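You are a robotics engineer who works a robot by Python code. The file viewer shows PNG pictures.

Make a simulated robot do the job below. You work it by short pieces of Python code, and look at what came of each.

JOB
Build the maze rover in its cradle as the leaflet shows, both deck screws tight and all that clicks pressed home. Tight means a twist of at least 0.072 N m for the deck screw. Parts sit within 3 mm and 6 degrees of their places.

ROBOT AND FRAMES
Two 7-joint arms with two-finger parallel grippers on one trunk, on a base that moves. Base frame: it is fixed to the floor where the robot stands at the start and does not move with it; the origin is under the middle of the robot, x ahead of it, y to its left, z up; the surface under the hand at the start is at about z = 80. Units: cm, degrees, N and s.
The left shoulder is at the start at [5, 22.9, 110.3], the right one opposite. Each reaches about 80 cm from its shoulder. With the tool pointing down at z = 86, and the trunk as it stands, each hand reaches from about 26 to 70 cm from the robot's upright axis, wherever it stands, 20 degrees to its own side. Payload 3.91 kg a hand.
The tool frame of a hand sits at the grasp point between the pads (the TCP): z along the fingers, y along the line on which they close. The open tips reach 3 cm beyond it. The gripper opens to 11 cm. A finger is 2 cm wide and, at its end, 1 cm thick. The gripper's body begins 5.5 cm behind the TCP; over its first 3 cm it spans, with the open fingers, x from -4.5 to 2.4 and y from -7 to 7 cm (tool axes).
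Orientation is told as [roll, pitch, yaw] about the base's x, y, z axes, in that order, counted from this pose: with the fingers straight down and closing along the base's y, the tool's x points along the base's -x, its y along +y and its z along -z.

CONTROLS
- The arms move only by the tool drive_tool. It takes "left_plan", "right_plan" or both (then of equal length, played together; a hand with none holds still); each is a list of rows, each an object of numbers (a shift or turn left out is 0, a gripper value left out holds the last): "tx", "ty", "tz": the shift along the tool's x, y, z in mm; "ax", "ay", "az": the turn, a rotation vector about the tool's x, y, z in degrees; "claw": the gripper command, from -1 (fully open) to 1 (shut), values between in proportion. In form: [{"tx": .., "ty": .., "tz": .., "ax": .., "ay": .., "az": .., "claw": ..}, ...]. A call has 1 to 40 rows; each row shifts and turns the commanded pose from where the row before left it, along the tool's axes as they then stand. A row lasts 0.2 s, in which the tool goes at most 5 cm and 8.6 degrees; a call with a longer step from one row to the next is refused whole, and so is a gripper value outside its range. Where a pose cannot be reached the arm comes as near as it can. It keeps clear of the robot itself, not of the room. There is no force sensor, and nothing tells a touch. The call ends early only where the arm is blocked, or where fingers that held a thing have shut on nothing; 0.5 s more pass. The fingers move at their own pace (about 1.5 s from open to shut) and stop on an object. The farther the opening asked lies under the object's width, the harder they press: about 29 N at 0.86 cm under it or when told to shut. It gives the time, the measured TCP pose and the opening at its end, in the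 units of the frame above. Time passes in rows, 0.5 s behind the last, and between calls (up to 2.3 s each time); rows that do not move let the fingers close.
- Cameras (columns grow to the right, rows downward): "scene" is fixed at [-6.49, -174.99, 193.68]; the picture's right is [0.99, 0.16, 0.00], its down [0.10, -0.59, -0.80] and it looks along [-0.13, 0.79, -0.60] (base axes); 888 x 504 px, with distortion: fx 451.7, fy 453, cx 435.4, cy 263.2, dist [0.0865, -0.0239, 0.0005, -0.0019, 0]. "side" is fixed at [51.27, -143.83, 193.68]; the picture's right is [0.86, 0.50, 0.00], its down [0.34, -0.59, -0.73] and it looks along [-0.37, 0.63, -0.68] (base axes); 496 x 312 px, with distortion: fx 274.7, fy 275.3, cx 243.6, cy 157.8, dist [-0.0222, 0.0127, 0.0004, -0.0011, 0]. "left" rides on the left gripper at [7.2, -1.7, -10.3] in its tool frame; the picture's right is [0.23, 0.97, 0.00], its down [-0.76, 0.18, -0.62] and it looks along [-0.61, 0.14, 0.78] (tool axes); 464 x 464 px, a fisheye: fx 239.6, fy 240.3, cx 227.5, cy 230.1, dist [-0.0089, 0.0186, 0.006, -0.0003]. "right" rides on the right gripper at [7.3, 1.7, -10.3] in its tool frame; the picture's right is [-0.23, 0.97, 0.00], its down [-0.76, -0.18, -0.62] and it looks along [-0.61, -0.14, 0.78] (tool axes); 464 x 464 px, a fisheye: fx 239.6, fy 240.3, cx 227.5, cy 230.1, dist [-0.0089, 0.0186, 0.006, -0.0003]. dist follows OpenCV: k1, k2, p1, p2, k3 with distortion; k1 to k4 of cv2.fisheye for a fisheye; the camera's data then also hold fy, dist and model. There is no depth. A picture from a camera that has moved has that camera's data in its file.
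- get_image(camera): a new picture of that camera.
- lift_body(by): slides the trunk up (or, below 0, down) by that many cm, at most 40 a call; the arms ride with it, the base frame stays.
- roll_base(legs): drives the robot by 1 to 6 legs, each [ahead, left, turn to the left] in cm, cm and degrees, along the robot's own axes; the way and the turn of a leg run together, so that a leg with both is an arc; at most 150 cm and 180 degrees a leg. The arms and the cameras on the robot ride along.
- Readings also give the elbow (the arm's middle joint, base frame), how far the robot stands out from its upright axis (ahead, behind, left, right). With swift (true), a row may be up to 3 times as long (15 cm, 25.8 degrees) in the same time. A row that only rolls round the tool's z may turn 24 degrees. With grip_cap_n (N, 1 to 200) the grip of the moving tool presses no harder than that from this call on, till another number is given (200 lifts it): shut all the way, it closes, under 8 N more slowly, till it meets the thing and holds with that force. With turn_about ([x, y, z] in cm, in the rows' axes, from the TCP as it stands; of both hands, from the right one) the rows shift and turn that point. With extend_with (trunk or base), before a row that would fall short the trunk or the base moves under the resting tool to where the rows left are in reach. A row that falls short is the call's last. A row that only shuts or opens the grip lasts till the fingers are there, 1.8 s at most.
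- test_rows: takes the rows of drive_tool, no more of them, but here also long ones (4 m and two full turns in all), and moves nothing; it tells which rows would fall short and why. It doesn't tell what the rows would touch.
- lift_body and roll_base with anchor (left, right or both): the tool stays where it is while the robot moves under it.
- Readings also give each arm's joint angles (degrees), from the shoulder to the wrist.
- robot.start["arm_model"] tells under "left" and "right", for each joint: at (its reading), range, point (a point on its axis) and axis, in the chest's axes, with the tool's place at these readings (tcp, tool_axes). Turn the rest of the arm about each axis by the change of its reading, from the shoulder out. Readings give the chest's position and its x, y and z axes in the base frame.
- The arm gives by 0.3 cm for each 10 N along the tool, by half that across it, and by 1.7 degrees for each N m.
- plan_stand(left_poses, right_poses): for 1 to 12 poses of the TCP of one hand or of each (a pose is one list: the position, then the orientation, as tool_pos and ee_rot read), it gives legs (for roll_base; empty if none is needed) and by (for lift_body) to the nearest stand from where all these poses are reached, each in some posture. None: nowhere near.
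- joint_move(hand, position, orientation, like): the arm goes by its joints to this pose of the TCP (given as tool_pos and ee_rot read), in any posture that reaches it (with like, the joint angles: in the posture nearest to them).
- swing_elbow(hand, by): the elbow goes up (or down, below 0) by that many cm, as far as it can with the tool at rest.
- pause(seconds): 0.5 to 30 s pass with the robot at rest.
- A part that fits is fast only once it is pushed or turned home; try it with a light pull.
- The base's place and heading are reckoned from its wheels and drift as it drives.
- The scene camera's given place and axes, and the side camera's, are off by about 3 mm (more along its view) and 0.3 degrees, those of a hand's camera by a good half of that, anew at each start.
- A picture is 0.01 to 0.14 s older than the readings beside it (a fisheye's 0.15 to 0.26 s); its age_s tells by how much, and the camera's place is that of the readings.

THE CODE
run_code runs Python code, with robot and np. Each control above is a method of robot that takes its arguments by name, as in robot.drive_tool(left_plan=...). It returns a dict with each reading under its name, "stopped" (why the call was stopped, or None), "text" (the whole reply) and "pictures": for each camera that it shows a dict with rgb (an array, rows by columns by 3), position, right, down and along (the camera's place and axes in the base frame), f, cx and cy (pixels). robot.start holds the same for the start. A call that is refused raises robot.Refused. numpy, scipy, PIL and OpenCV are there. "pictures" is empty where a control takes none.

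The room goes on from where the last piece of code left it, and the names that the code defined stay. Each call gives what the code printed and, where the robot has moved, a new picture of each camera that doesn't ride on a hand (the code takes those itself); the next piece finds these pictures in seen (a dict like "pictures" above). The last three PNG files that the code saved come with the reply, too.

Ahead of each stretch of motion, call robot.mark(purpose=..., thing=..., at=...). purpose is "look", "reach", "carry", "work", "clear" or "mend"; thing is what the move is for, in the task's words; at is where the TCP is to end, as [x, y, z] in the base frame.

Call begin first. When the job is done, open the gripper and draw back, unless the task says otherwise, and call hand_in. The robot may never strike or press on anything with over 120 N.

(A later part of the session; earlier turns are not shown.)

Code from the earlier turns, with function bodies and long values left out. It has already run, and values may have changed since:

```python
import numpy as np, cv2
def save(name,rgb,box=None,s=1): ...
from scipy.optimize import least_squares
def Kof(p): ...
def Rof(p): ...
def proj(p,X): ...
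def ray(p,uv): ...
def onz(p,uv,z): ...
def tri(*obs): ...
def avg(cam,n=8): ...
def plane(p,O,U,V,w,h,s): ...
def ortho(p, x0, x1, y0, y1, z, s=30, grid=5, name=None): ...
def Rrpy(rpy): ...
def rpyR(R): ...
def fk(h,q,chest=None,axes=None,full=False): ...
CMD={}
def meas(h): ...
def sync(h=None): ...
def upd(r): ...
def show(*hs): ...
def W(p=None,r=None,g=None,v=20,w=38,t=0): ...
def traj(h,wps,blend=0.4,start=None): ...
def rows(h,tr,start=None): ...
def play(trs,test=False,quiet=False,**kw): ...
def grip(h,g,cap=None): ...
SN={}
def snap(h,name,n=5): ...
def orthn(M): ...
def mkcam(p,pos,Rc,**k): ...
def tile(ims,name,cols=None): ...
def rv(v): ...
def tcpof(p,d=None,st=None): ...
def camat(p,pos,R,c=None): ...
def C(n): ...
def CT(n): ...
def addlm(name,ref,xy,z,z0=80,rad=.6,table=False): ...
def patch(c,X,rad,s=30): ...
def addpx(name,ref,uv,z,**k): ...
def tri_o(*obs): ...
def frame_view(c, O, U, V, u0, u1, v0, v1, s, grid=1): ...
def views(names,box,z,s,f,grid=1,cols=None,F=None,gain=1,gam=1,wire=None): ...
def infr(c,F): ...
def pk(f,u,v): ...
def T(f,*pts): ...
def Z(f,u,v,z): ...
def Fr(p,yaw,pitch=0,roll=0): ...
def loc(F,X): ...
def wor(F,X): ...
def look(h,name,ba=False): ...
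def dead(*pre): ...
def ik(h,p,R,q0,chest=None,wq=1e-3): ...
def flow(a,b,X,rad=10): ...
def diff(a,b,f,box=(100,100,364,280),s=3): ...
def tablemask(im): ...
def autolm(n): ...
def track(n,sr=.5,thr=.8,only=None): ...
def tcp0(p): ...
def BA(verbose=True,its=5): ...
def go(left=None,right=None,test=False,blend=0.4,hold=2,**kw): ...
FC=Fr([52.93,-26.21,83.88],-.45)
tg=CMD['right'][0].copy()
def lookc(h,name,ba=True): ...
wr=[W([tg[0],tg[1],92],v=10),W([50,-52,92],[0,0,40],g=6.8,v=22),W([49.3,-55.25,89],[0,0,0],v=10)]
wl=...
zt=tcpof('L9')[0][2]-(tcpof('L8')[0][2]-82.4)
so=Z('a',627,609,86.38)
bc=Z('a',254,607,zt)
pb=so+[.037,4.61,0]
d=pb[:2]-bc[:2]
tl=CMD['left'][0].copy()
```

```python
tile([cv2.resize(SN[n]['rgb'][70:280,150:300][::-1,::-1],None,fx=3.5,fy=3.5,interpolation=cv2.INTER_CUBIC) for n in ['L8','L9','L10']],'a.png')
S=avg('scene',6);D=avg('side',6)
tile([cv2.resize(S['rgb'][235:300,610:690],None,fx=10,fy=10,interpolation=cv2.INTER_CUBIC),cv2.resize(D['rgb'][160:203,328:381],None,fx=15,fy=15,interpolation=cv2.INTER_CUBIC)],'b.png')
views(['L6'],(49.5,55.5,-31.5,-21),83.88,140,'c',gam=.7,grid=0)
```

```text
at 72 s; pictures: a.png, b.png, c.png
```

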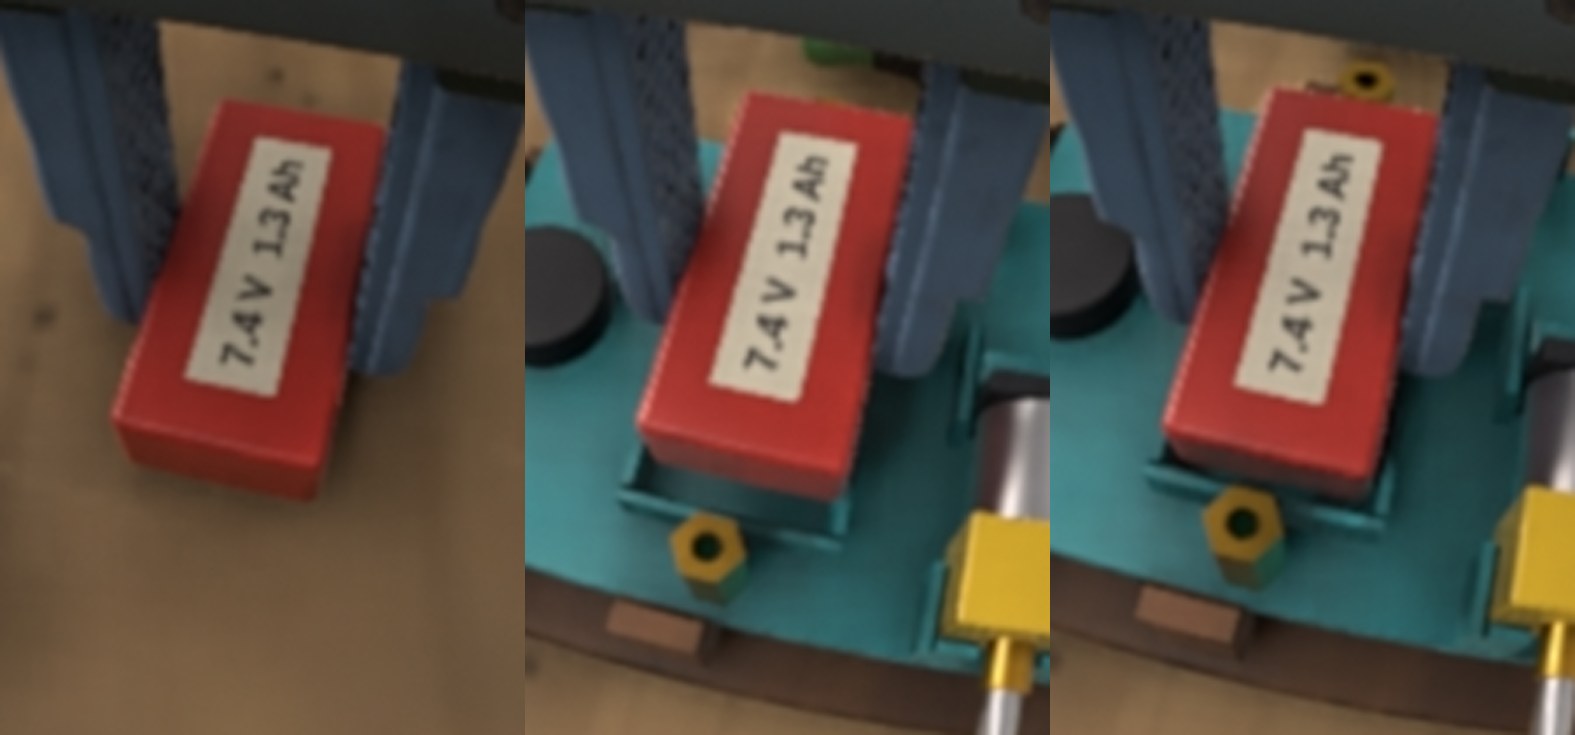

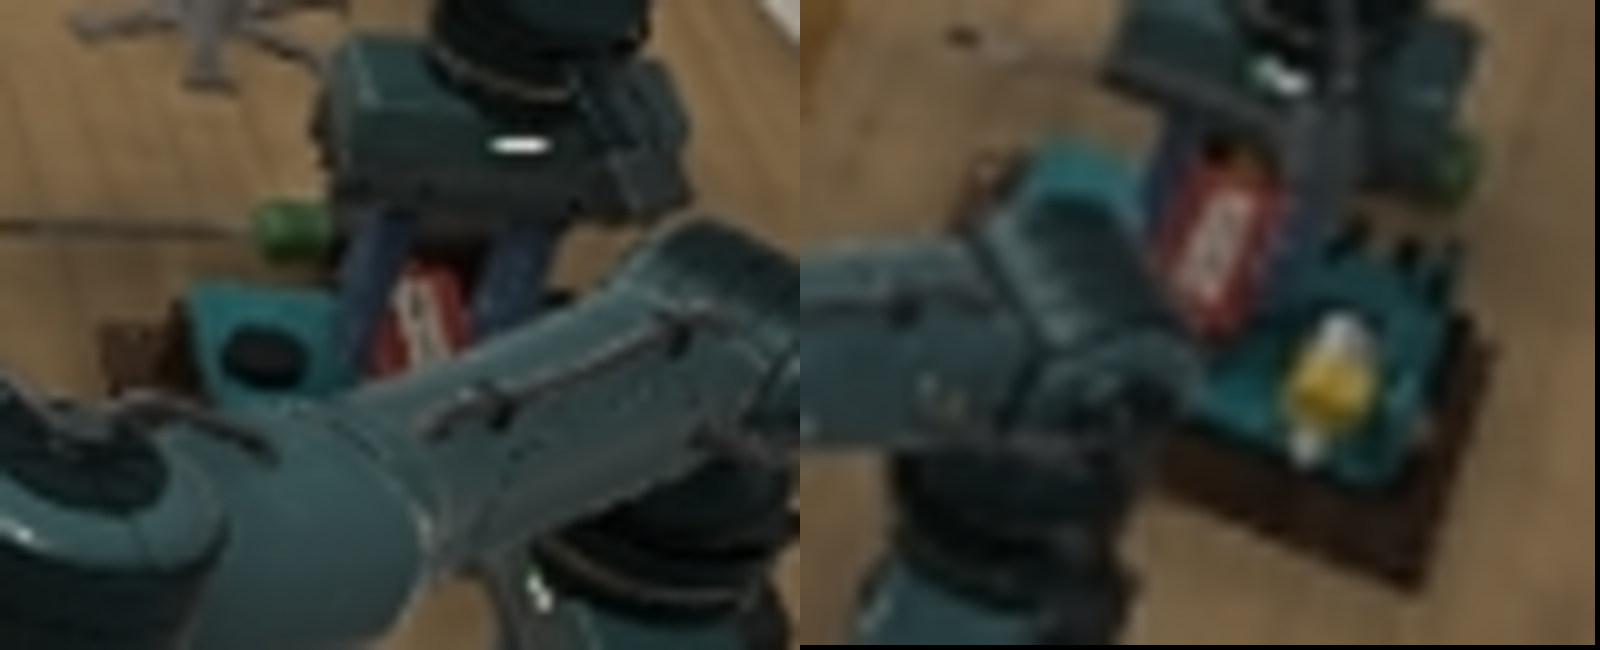

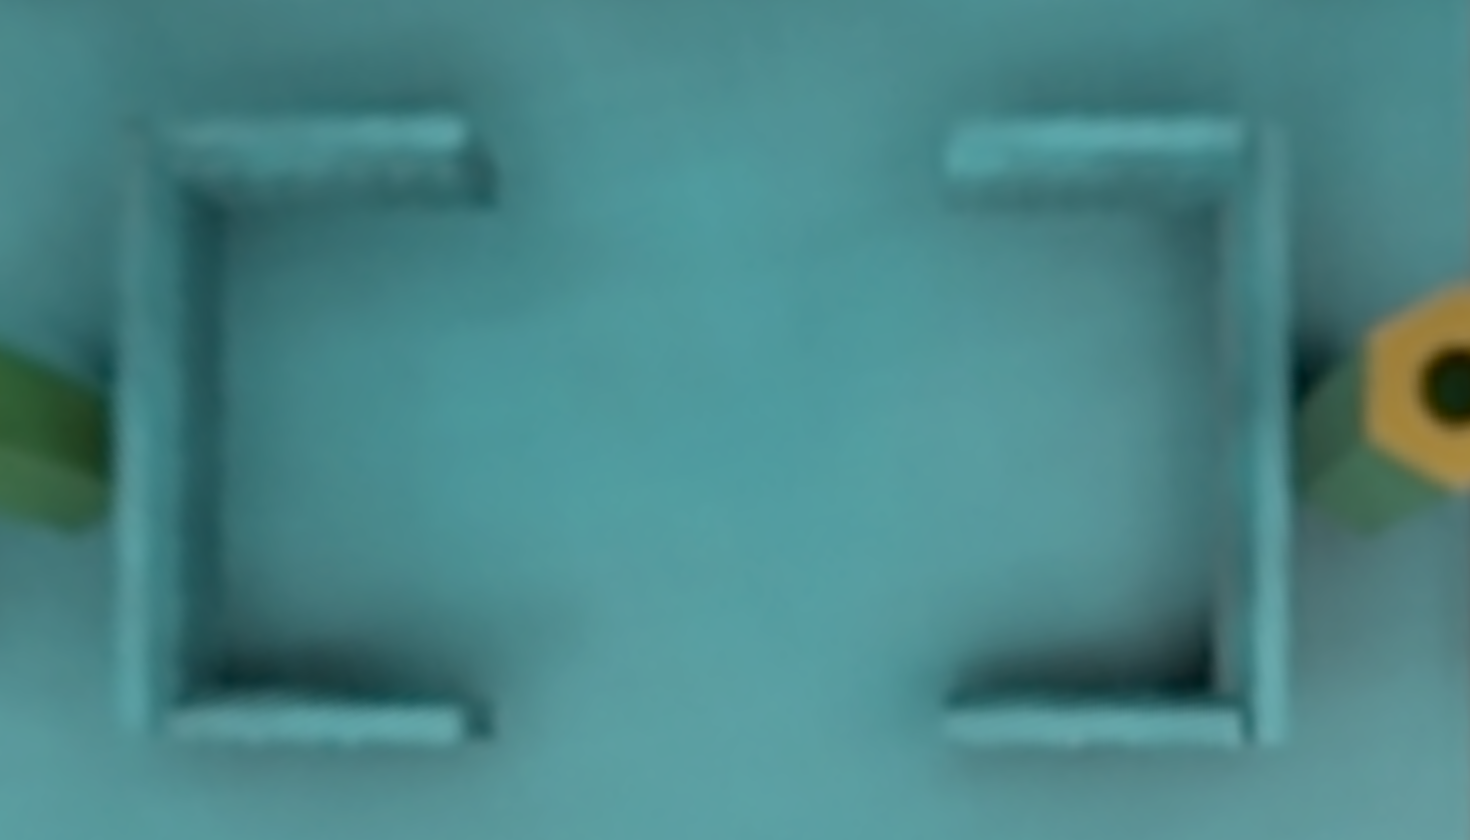

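```python
def px(u,v): return np.array([299.5-(u%525)/3.5,279.5-v/3.5])
o8=[px(*p) for p in [(222,99),(387,127),(320,457),(112,418),(255,136),(333,149),(275,398),(185,380),(316,503),(131,461)]]
o10=[px(*p) for p in [(1272,87),(1443,116),(1375,478),(1163,430),(1305,128),(1384,142),(1325,406),(1234,386),(1366,499),(1176,455)]]
X8=np.array([onz(C('L8'),u,82.4 if i<8 else 80.06) for i,u in enumerate(o8)])
FB=Fr(np.r_[X8[4:8,:2].mean(0),80.04],77.4);M=loc(FB,X8);print(M)
def pnp(c,M,obs,F0):
    f=lambda x:(proj(c,wor((F0[0]+x[:3],rv(x[3:])@F0[1]),M))-np.array(obs)).ravel()
    s=least_squares(f,np.zeros(6),loss='soft_l1',f_scale=.5);print('rms',np.sqrt(np.mean(s.fun**2)),'rot',s.x[3:]);return (F0[0]+s.x[:3],rv(s.x[3:])@F0[1])
F10=pnp(C('L10'),M,o10,Fr([52.3,-26.3,84.4],89.55));print(F10[0]);print(wor(F10,[[3.37,1.65,0],[3.37,-1.65,0],[-3.37,1.65,0],[-3.37,-1.65,0]]))
print('standoffs',onz(C('L10'),px(1243,524),86.38),onz(C('L10'),px(1366,80),86.38),tcpof('L10')[0])
```

```text
[[ 3.239  1.572  2.36 ]
 [ 3.254 -1.609  2.36 ]
 [-3.246 -1.553  2.36 ]
 [-3.371  1.568  2.36 ]
 [ 2.471  0.745  2.36 ]
 [ 2.49  -0.708  2.36 ]
 [-2.468 -0.713  2.36 ]
 [-2.493  0.675  2.36 ]
 [-3.26  -1.652  0.02 ]
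 [-3.264  1.624  0.02 ]]
rms 0.8405961847341039 rot [6.033 1.534 0.374]
[ 52.231 -26.294  84.652]
[[ 50.591 -22.943  85.051]
 [ 53.89  -22.943  84.961]
 [ 50.573 -29.646  84.343]
 [ 53.871 -29.645  84.254]]
standoffs [ 52.22  -30.955  86.38 ] [ 52.297 -21.745  86.38 ] [ 52.207 -26.38   88.115]
at 72 s; pictures: none, as the robot has not moved
```

```python
robot.mark(purpose='mend',thing='battery',at=[52.2,-26.05,87.55])
Rl=rv([-6.3,0,0])@Rrpy([0,0,89.45])
go([W([52.18,-26.28,88.3],v=3),W([52.18,-26.03,88.45],Rl,w=15)]);look('left','L11',True)
tile([cv2.resize(SN[n]['rgb'][70:280,150:300][::-1,::-1],None,fx=3.5,fy=3.5,interpolation=cv2.INTER_CUBIC) for n in ['L8','L10','L11']],'a.png')
views(['L11'],(48,57,-33,-19.5),87.2,80,'b',gam=.7)
```

```text
left pos [ 52.17 -26.1   88.39] rot [0.0, 6.2, 89.6] gap 3.32 err [-0.01 -0.07 -0.06] [0.1   0.06  0.147] q [ 88.  12. -93.  93. -91.  81. -10.]
t 73.3 chest [9.94, -21.98, 110.13] base [9.75, -22.04, -0.1]
L11 tracked 5
L11 5 med 0.16 BA-cmd [-0.005 -0.056 -0.015] [-0.017  0.015 -0.067] []
L11 tcp [ 52.175 -26.086  88.435] [ 0.016  6.266 89.482] minus cmd [-0.005 -0.056 -0.015]
at 73 s; pictures: scene, side, a.png, b.png
```

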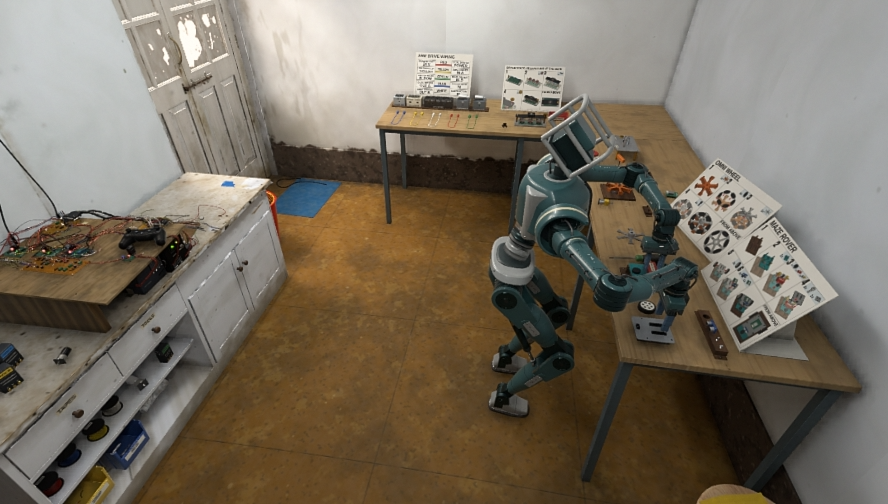

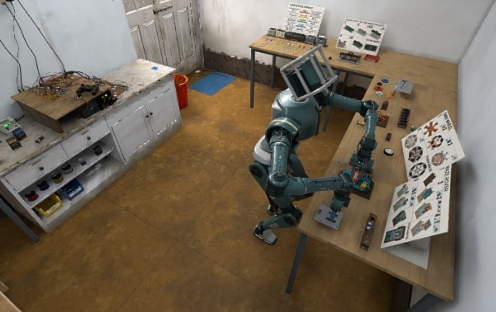

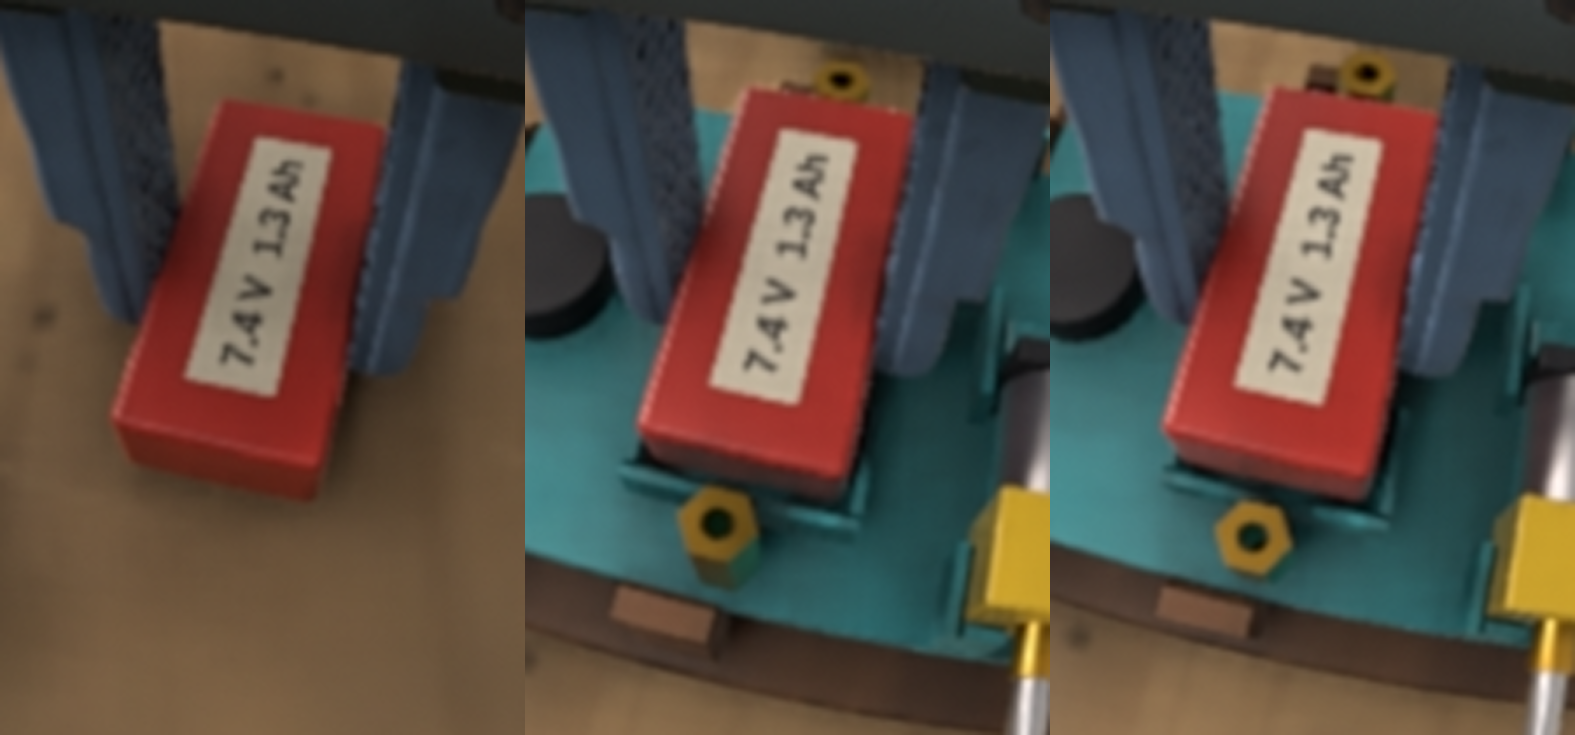

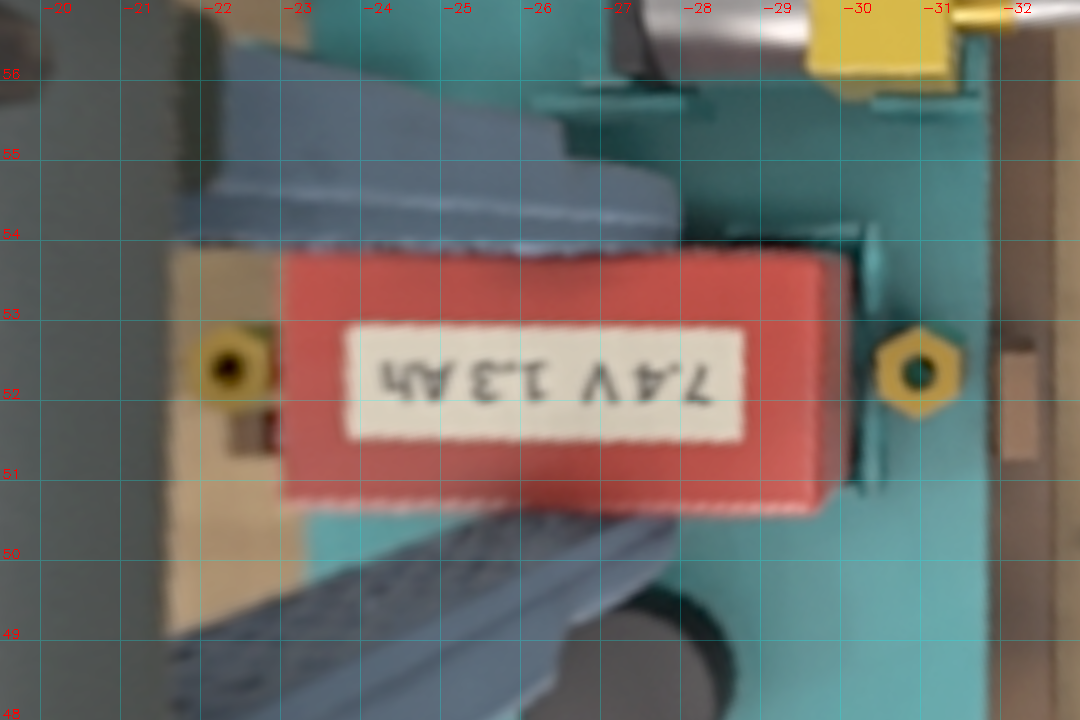

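```python
print(Z('b',919,372,86.38),Z('b',229,368,86.38))
robot.mark(purpose='work',thing='battery',at=[52.23,-26.07,87.5])
go([W([52.23,-26.07,88.3],v=1.5),W([52.23,-26.07,87.5],v=1.5)]);lookc('left','L12')
if meas('left')[0][2]<87.8:
    go([W([52.23,-26.07,86.95],v=1)]);lookc('left','L13')
    go([W([52.23,-26.07,87.8],v=2)]);lookc('left','L14');diff('L13','L14','b')
views(['L12','L13'],(48,57,-33,-19.5),86.25,55,'a',gam=.7)
```

```text
[ 52.258 -30.895  86.38 ] [ 52.311 -21.695  86.38 ]
left pos [ 52.21 -26.09  87.56] rot [0.0, 6.2, 89.6] gap 3.32 err [-0.02 -0.02  0.06] [0.1   0.06  0.147] q [ 87.  12. -93.  92. -92.  80. -10.]
t 75.0 chest [9.93, -21.98, 110.13] base [9.75, -22.04, -0.1]
L12 5 med 0.19 BA-cmd [ 0.016 -0.018  0.08 ] [-0.001 -0.009 -0.031] [('t3', 4.4)]
L12 tcp [ 52.246 -26.088  87.58 ] [-0.036  6.206 89.498]
left pos [ 52.21 -26.09  87.55] rot [-0.1, 6.3, 89.6] gap 3.32 err [-0.02 -0.02  0.6 ] [-0.001 -0.039  0.158] q [ 87.  12. -93.  92. -92.  80. -10.]
t 76.5 chest [9.65, -21.94, 110.02] base [9.75, -22.04, -0.1]
L13 5 med 0.15 BA-cmd [ 0.027 -0.005  0.634] [ 0.    -0.008 -0.035] [('t3', 4.0)]
L13 tcp [ 52.257 -26.075  87.584] [-0.118  6.269 89.483]
left pos [ 52.27 -26.12  87.7 ] rot [0.0, 6.2, 89.6] gap 3.32 err [ 0.04 -0.05 -0.1 ] [0.1   0.06  0.147] q [ 87.  12. -93.  92. -92.  80. -10.]
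t 78.0 chest [9.72, -22.04, 110.15] base [9.75, -22.04, -0.1]
L14 5 med 0.13 BA-cmd [ 0.026 -0.062 -0.032] [ 0.005 -0.001 -0.033] [('t3', 4.7)]
L14 tcp [ 52.256 -26.132  87.768] [-0.004  6.198 89.523]
at 78 s; pictures: scene, side, b.png, a.png
```

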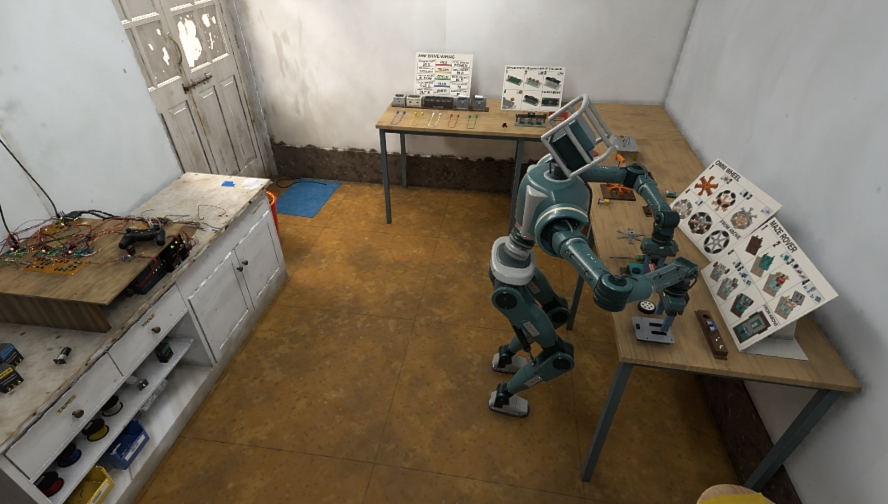

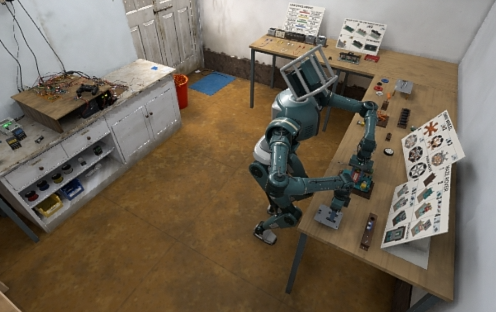

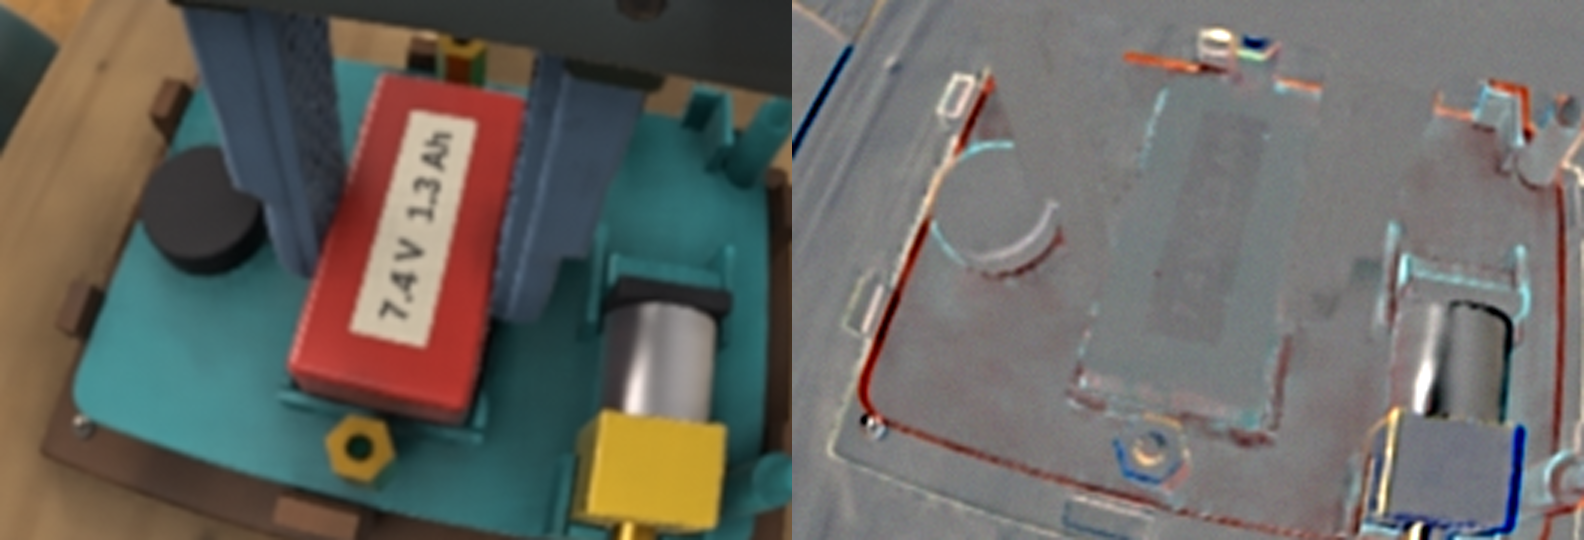

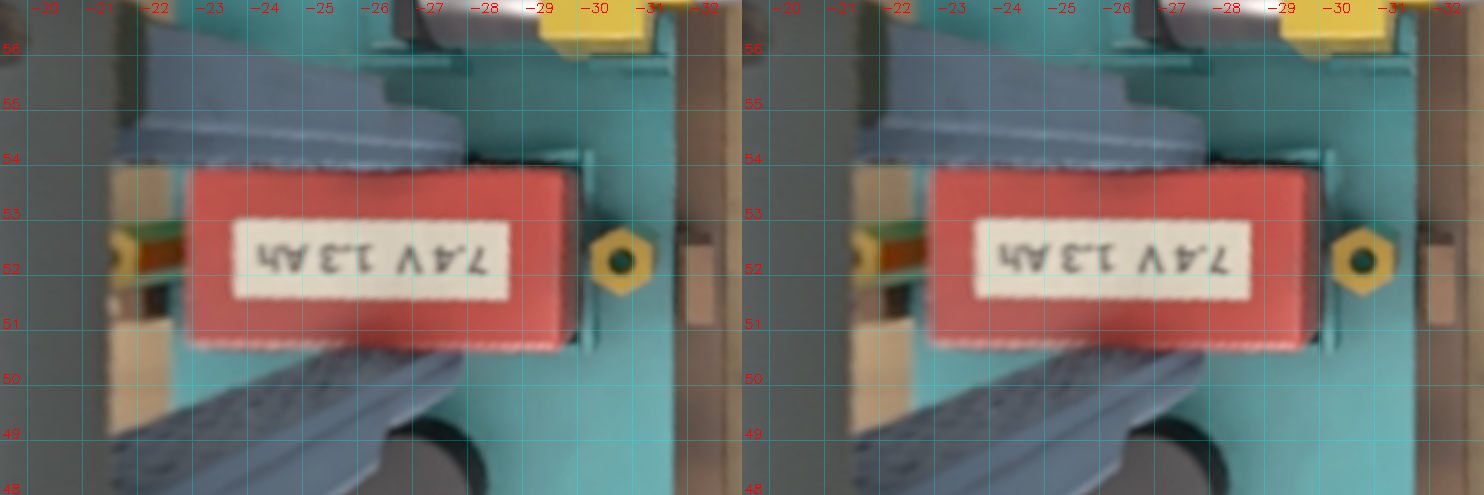

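```python
m1=onz(C('L3'),(783/2,190/2),82.42);print(m1)
robot.mark(purpose='clear',thing='battery',at=[52.2,-26,92])
go([W([52.23,-26.07,87.55],v=2)],hold=0,quiet=True)
grip('left',4.2)
robot.mark(purpose='reach',thing='motor',at=[43.0,32.0,84])
wl=[W([52.23,-25.6,92],v=10),W([43.2,31,91],[0,0,165],v=24),W([43.0,32.0,87.3],[0,0,171],v=8)]
go(wl,test=True);go(wl)
look('left','L15',True)
views(['L15','L3','L4'],(39.5,49,28,36),82.42,62,'a')
save('b.png',SN['L15']['rgb'],None,2)
```

```text
[44.305 31.987 82.42 ]
left pos [ 52.26 -26.07  87.4 ] rot [0.0, 6.2, 89.6] gap 4.2 err [ 0.03  0.   -0.15] [0.1   0.06  0.147] q [ 87.  12. -93.  92. -92.  80. -10.]
t 79.8 chest [9.71, -22.04, 110.15] base [9.75, -22.04, -0.1]
21 rows: every row is in reach
left pos [42.91 31.87 87.36] rot [0.2, 0.2, 171.0] gap 4.2 err [-0.09 -0.13  0.06] [-0.229 -0.166 -0.   ] q [ 85.  97. -92. 101. -90.  82.  -5.]
t 84.1 chest [9.82, -21.92, 109.99] base [9.75, -22.04, -0.1]
L15 tracked 2
L15 2 med 0.11 BA-cmd [-0.055 -0.104  0.003] [-0.012  0.012 -0.002] []
L15 tcp [42.945 31.896 87.303] [  0.237   0.085 170.942] minus cmd [-0.055 -0.104  0.003]
at 84 s; pictures: scene, side, a.png, b.png
```

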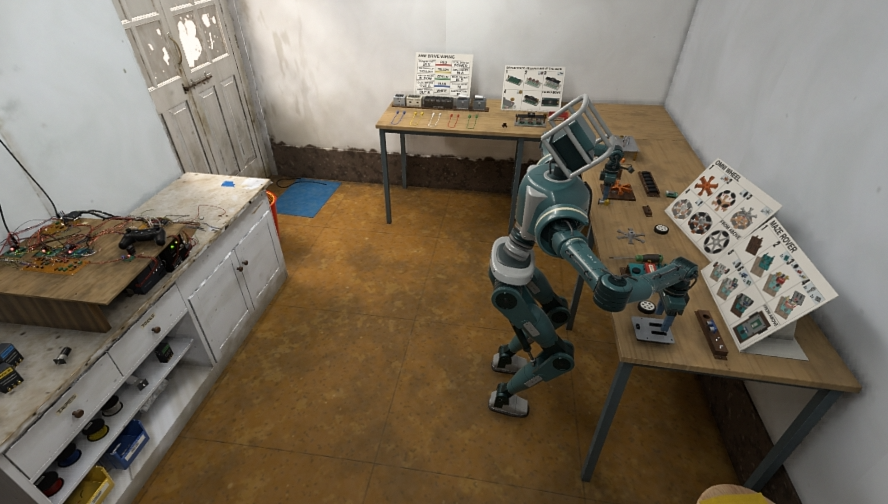

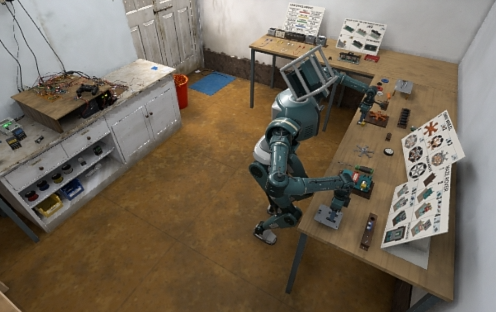

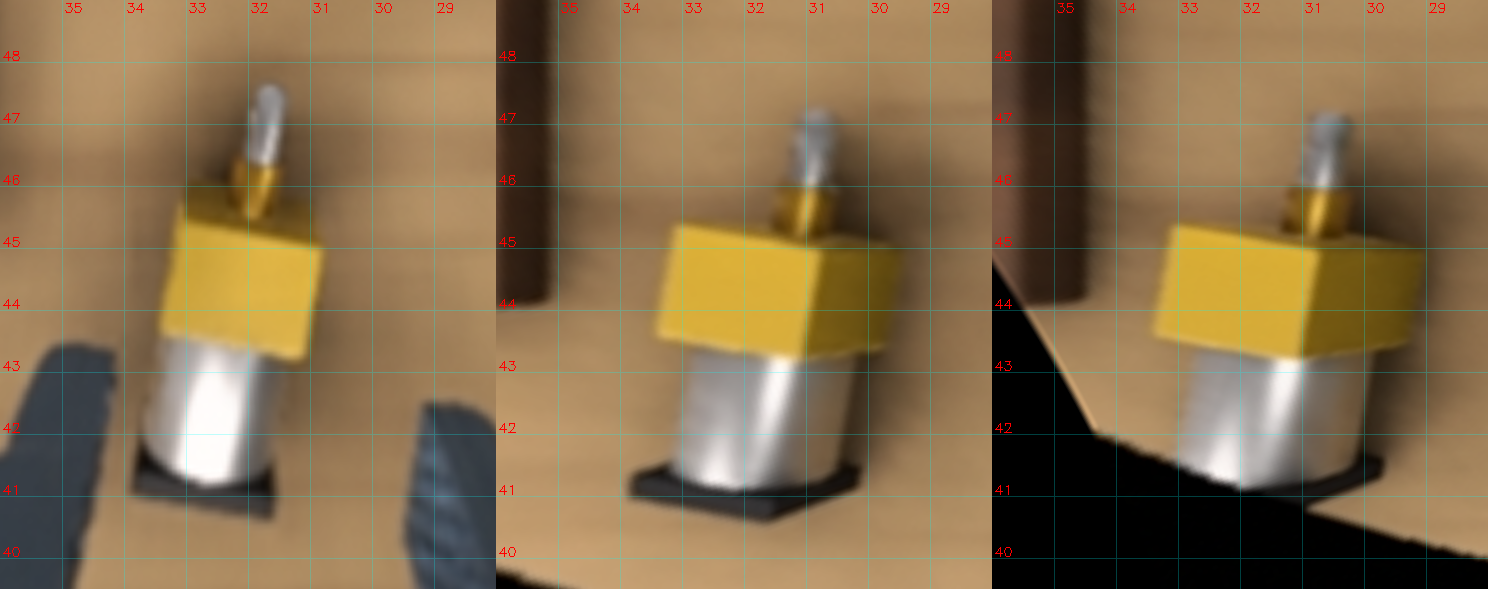

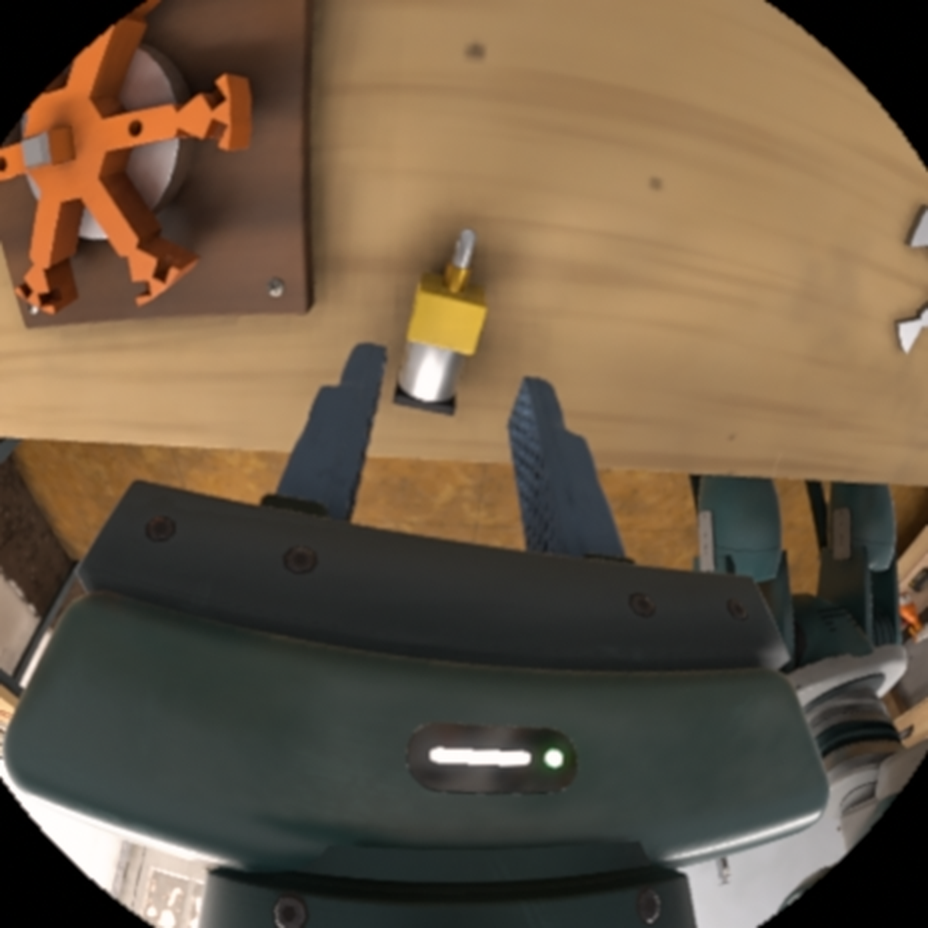

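```python
go([W([42.87,32.46,86.3],[0,0,169.9],v=4),W([42.87,32.46,84.0],v=4)],hold=0)
grip('left',0);look('left','L16')
wl=[W([42.87,32.46,88.5],v=10),W([45,26,92],[0,0,180],v=20),W([57.45,-22,92],[0,0,267],v=22),W([57.45,-23.8,91.3],[0,0,269.55],v=8),W([57.45,-23.8,89.8],v=5)]
r=go(wl,test=True)
if 'every' in r['text']:
    robot.mark(purpose='carry',thing='motor',at=[57.45,-23.8,87.85])
    go(wl);look('left','L17',True)
    views(['L17'],(44,63,-33,-17),83.88,60,'b',gam=.7);diff('L16','L17','a')
```

```text
left pos [42.76 32.46 83.88] rot [0.2, 0.0, 170.1] gap 4.2 err [-0.11 -0.   -0.12] [-0.197  0.035  0.2  ] q [ 81.  96. -95.  99. -91.  76.  -7.]
t 85.7 chest [9.82, -21.92, 109.99] base [9.75, -22.04, -0.1]
left pos [42.77 32.46 83.88] rot [0.2, 0.0, 170.2] gap 2.29 err [-0.1  -0.   -0.12] [-0.197  0.035  0.3  ] q [ 81.  96. -95.  99. -91.  76.  -7.]
t 86.5 chest [9.82, -21.92, 109.99] base [9.75, -22.04, -0.1]
L16 tracked 1
L16 tcp [42.821 32.414 83.949] [  0.194  -0.004 170.109] minus cmd [-0.049 -0.046 -0.051]
23 rows: every row is in reach
left pos [ 57.53 -23.61  89.71] rot [0.0, 0.1, -90.4] gap 2.29 err [ 0.08  0.19 -0.09] [ 0.1   -0.001  0.05 ] q [ 89.   9. -93.  80. -90.  87. 161.]
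t 91.2 chest [9.84, -22.04, 110.67] base [9.75, -22.04, -0.1]
L17 tracked 3
L17 3 med 0.20 BA-cmd [ 0.031  0.021 -0.044] [ 0.001 -0.011  0.065] [('aR6_0', 3.8)]
L17 tcp [ 57.481 -23.779  89.756] [  0.039   0.12  -90.291] minus cmd [ 0.031  0.021 -0.044]
at 91 s; pictures: scene, side, b.png, a.png
```

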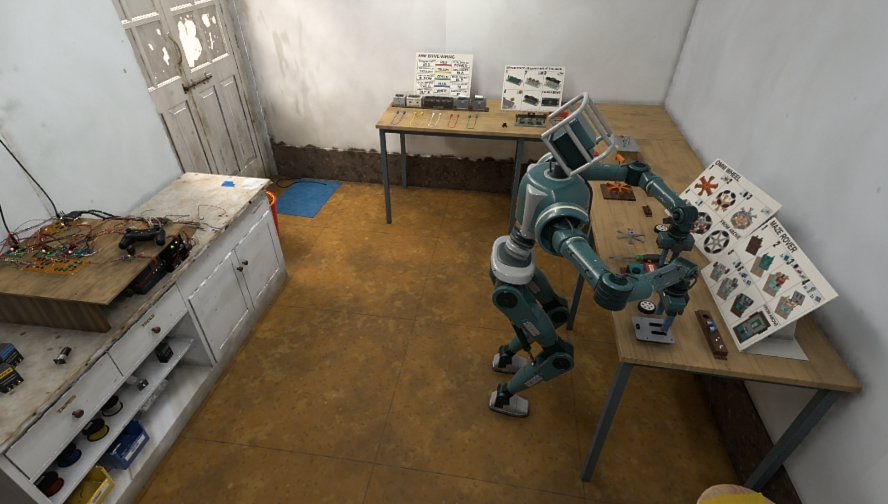

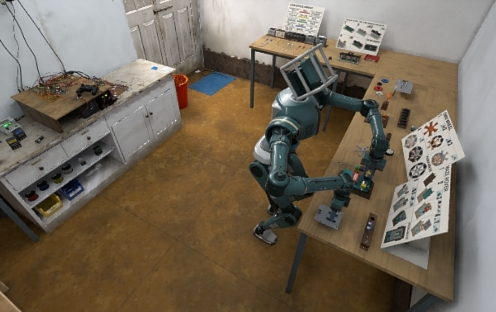

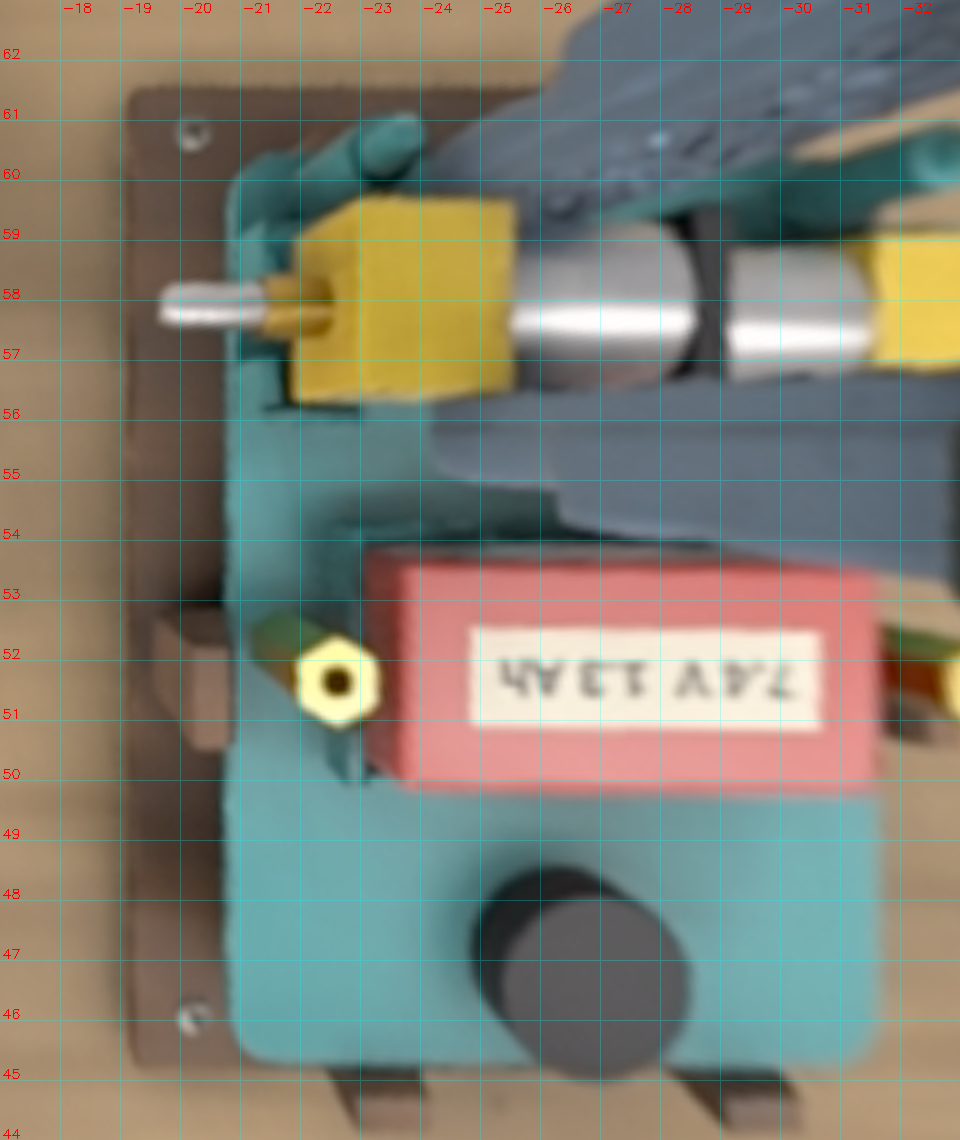

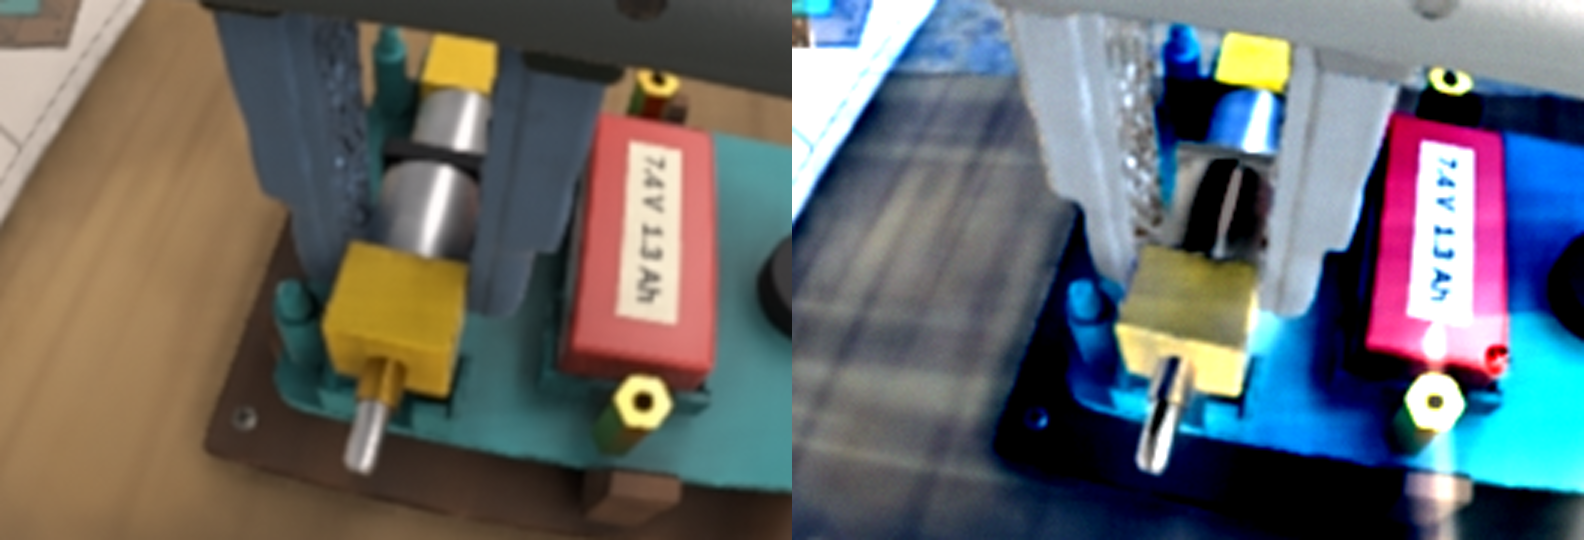

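```python
FL=Fr([52.84,-26.275,83.88],-.35)
zt=tcpof('L17')[0][2]-(83.95-82.42)
a,b,c_,d=Z('b',358,197,zt),Z('b',357,392,zt),Z('b',732,200,zt),Z('b',730,376,zt)
mc=np.array([(a[0]+b[0])/2,(a[1]+b[1]+c_[1]+d[1])/4]);pc=wor(FL,[4.61,2.745,0]);print(mc,pc,a,Z('b',292,400,zt-2.38),'so',Z('b',337,681,86.38),wor(FL,[-.555,4.61,0]))
tl=CMD['left'][0].copy();tl[:2]+=pc[:2]-mc;print(tl)
assert np.linalg.norm(pc[:2]-mc)<.15
robot.mark(purpose='work',thing='motor',at=[tl[0],tl[1],87.83])
go([W([tl[0],tl[1],89.4],v=2),W([tl[0],tl[1],87.85],v=2)]);lookc('left','L18')
views(['L18'],(49,63,-33,-17),83.88,50,'a',gam=.7)
if meas('left')[0][2]<88.1:
    go([W([tl[0],tl[1],87.15],v=1)]);lookc('left','L19')
    go([W([tl[0],tl[1],88.1],v=2)]);lookc('left','L20');diff('L19','L20','b')
```

```text
[ 57.499 -23.462] [ 57.467 -23.558  83.88 ] [ 58.688 -21.192  88.226] [ 56.279 -21.197  85.846] so [ 52.305 -21.65   86.38 ] [ 52.313 -21.662  83.88 ]
[ 57.417 -23.896  89.8  ]
left pos [ 57.46 -23.84  87.9 ] rot [0.0, 0.0, -90.4] gap 2.29 err [0.043 0.056 0.05 ] [0.   0.   0.05] q [ 88.   9. -94.  80. -92.  86. 161.]
t 93.1 chest [9.83, -22.04, 110.67] base [9.75, -22.04, -0.1]
L18 2 med 0.38 BA-cmd [ 0.141  0.075 -0.21 ] [ 0.002 -0.058  0.081] []
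L18 tcp [ 57.559 -23.821  87.64 ] [  0.109   0.011 -90.326]
left pos [ 57.46 -23.84  87.89] rot [0.2, 0.0, -90.4] gap 2.29 err [0.043 0.056 0.74 ] [-0.001 -0.2    0.05 ] q [ 88.   9. -94.  79. -92.  86. 160.]
t 94.8 chest [9.77, -22.03, 110.73] base [9.75, -22.04, -0.1]
L19 2 med 0.24 BA-cmd [0.115 0.035 0.515] [-0.005 -0.042  0.062] []
L19 tcp [ 57.532 -23.862  87.665] [  0.278   0.022 -90.348]
left pos [ 57.44 -23.85  87.92] rot [0.1, 0.1, -90.4] gap 2.29 err [ 0.023  0.046 -0.18 ] [ 0.099 -0.101  0.05 ] q [ 88.   9. -94.  80. -92.  86. 161.]
t 96.3 chest [9.77, -21.98, 110.6] base [9.75, -22.04, -0.1]
L20 2 med 0.20 BA-cmd [ 0.113  0.064 -0.32 ] [-0.006 -0.03   0.06 ] []
L20 tcp [ 57.53  -23.832  87.78 ] [  0.146   0.081 -90.313]
at 96 s; pictures: scene, side, a.png, b.png
```

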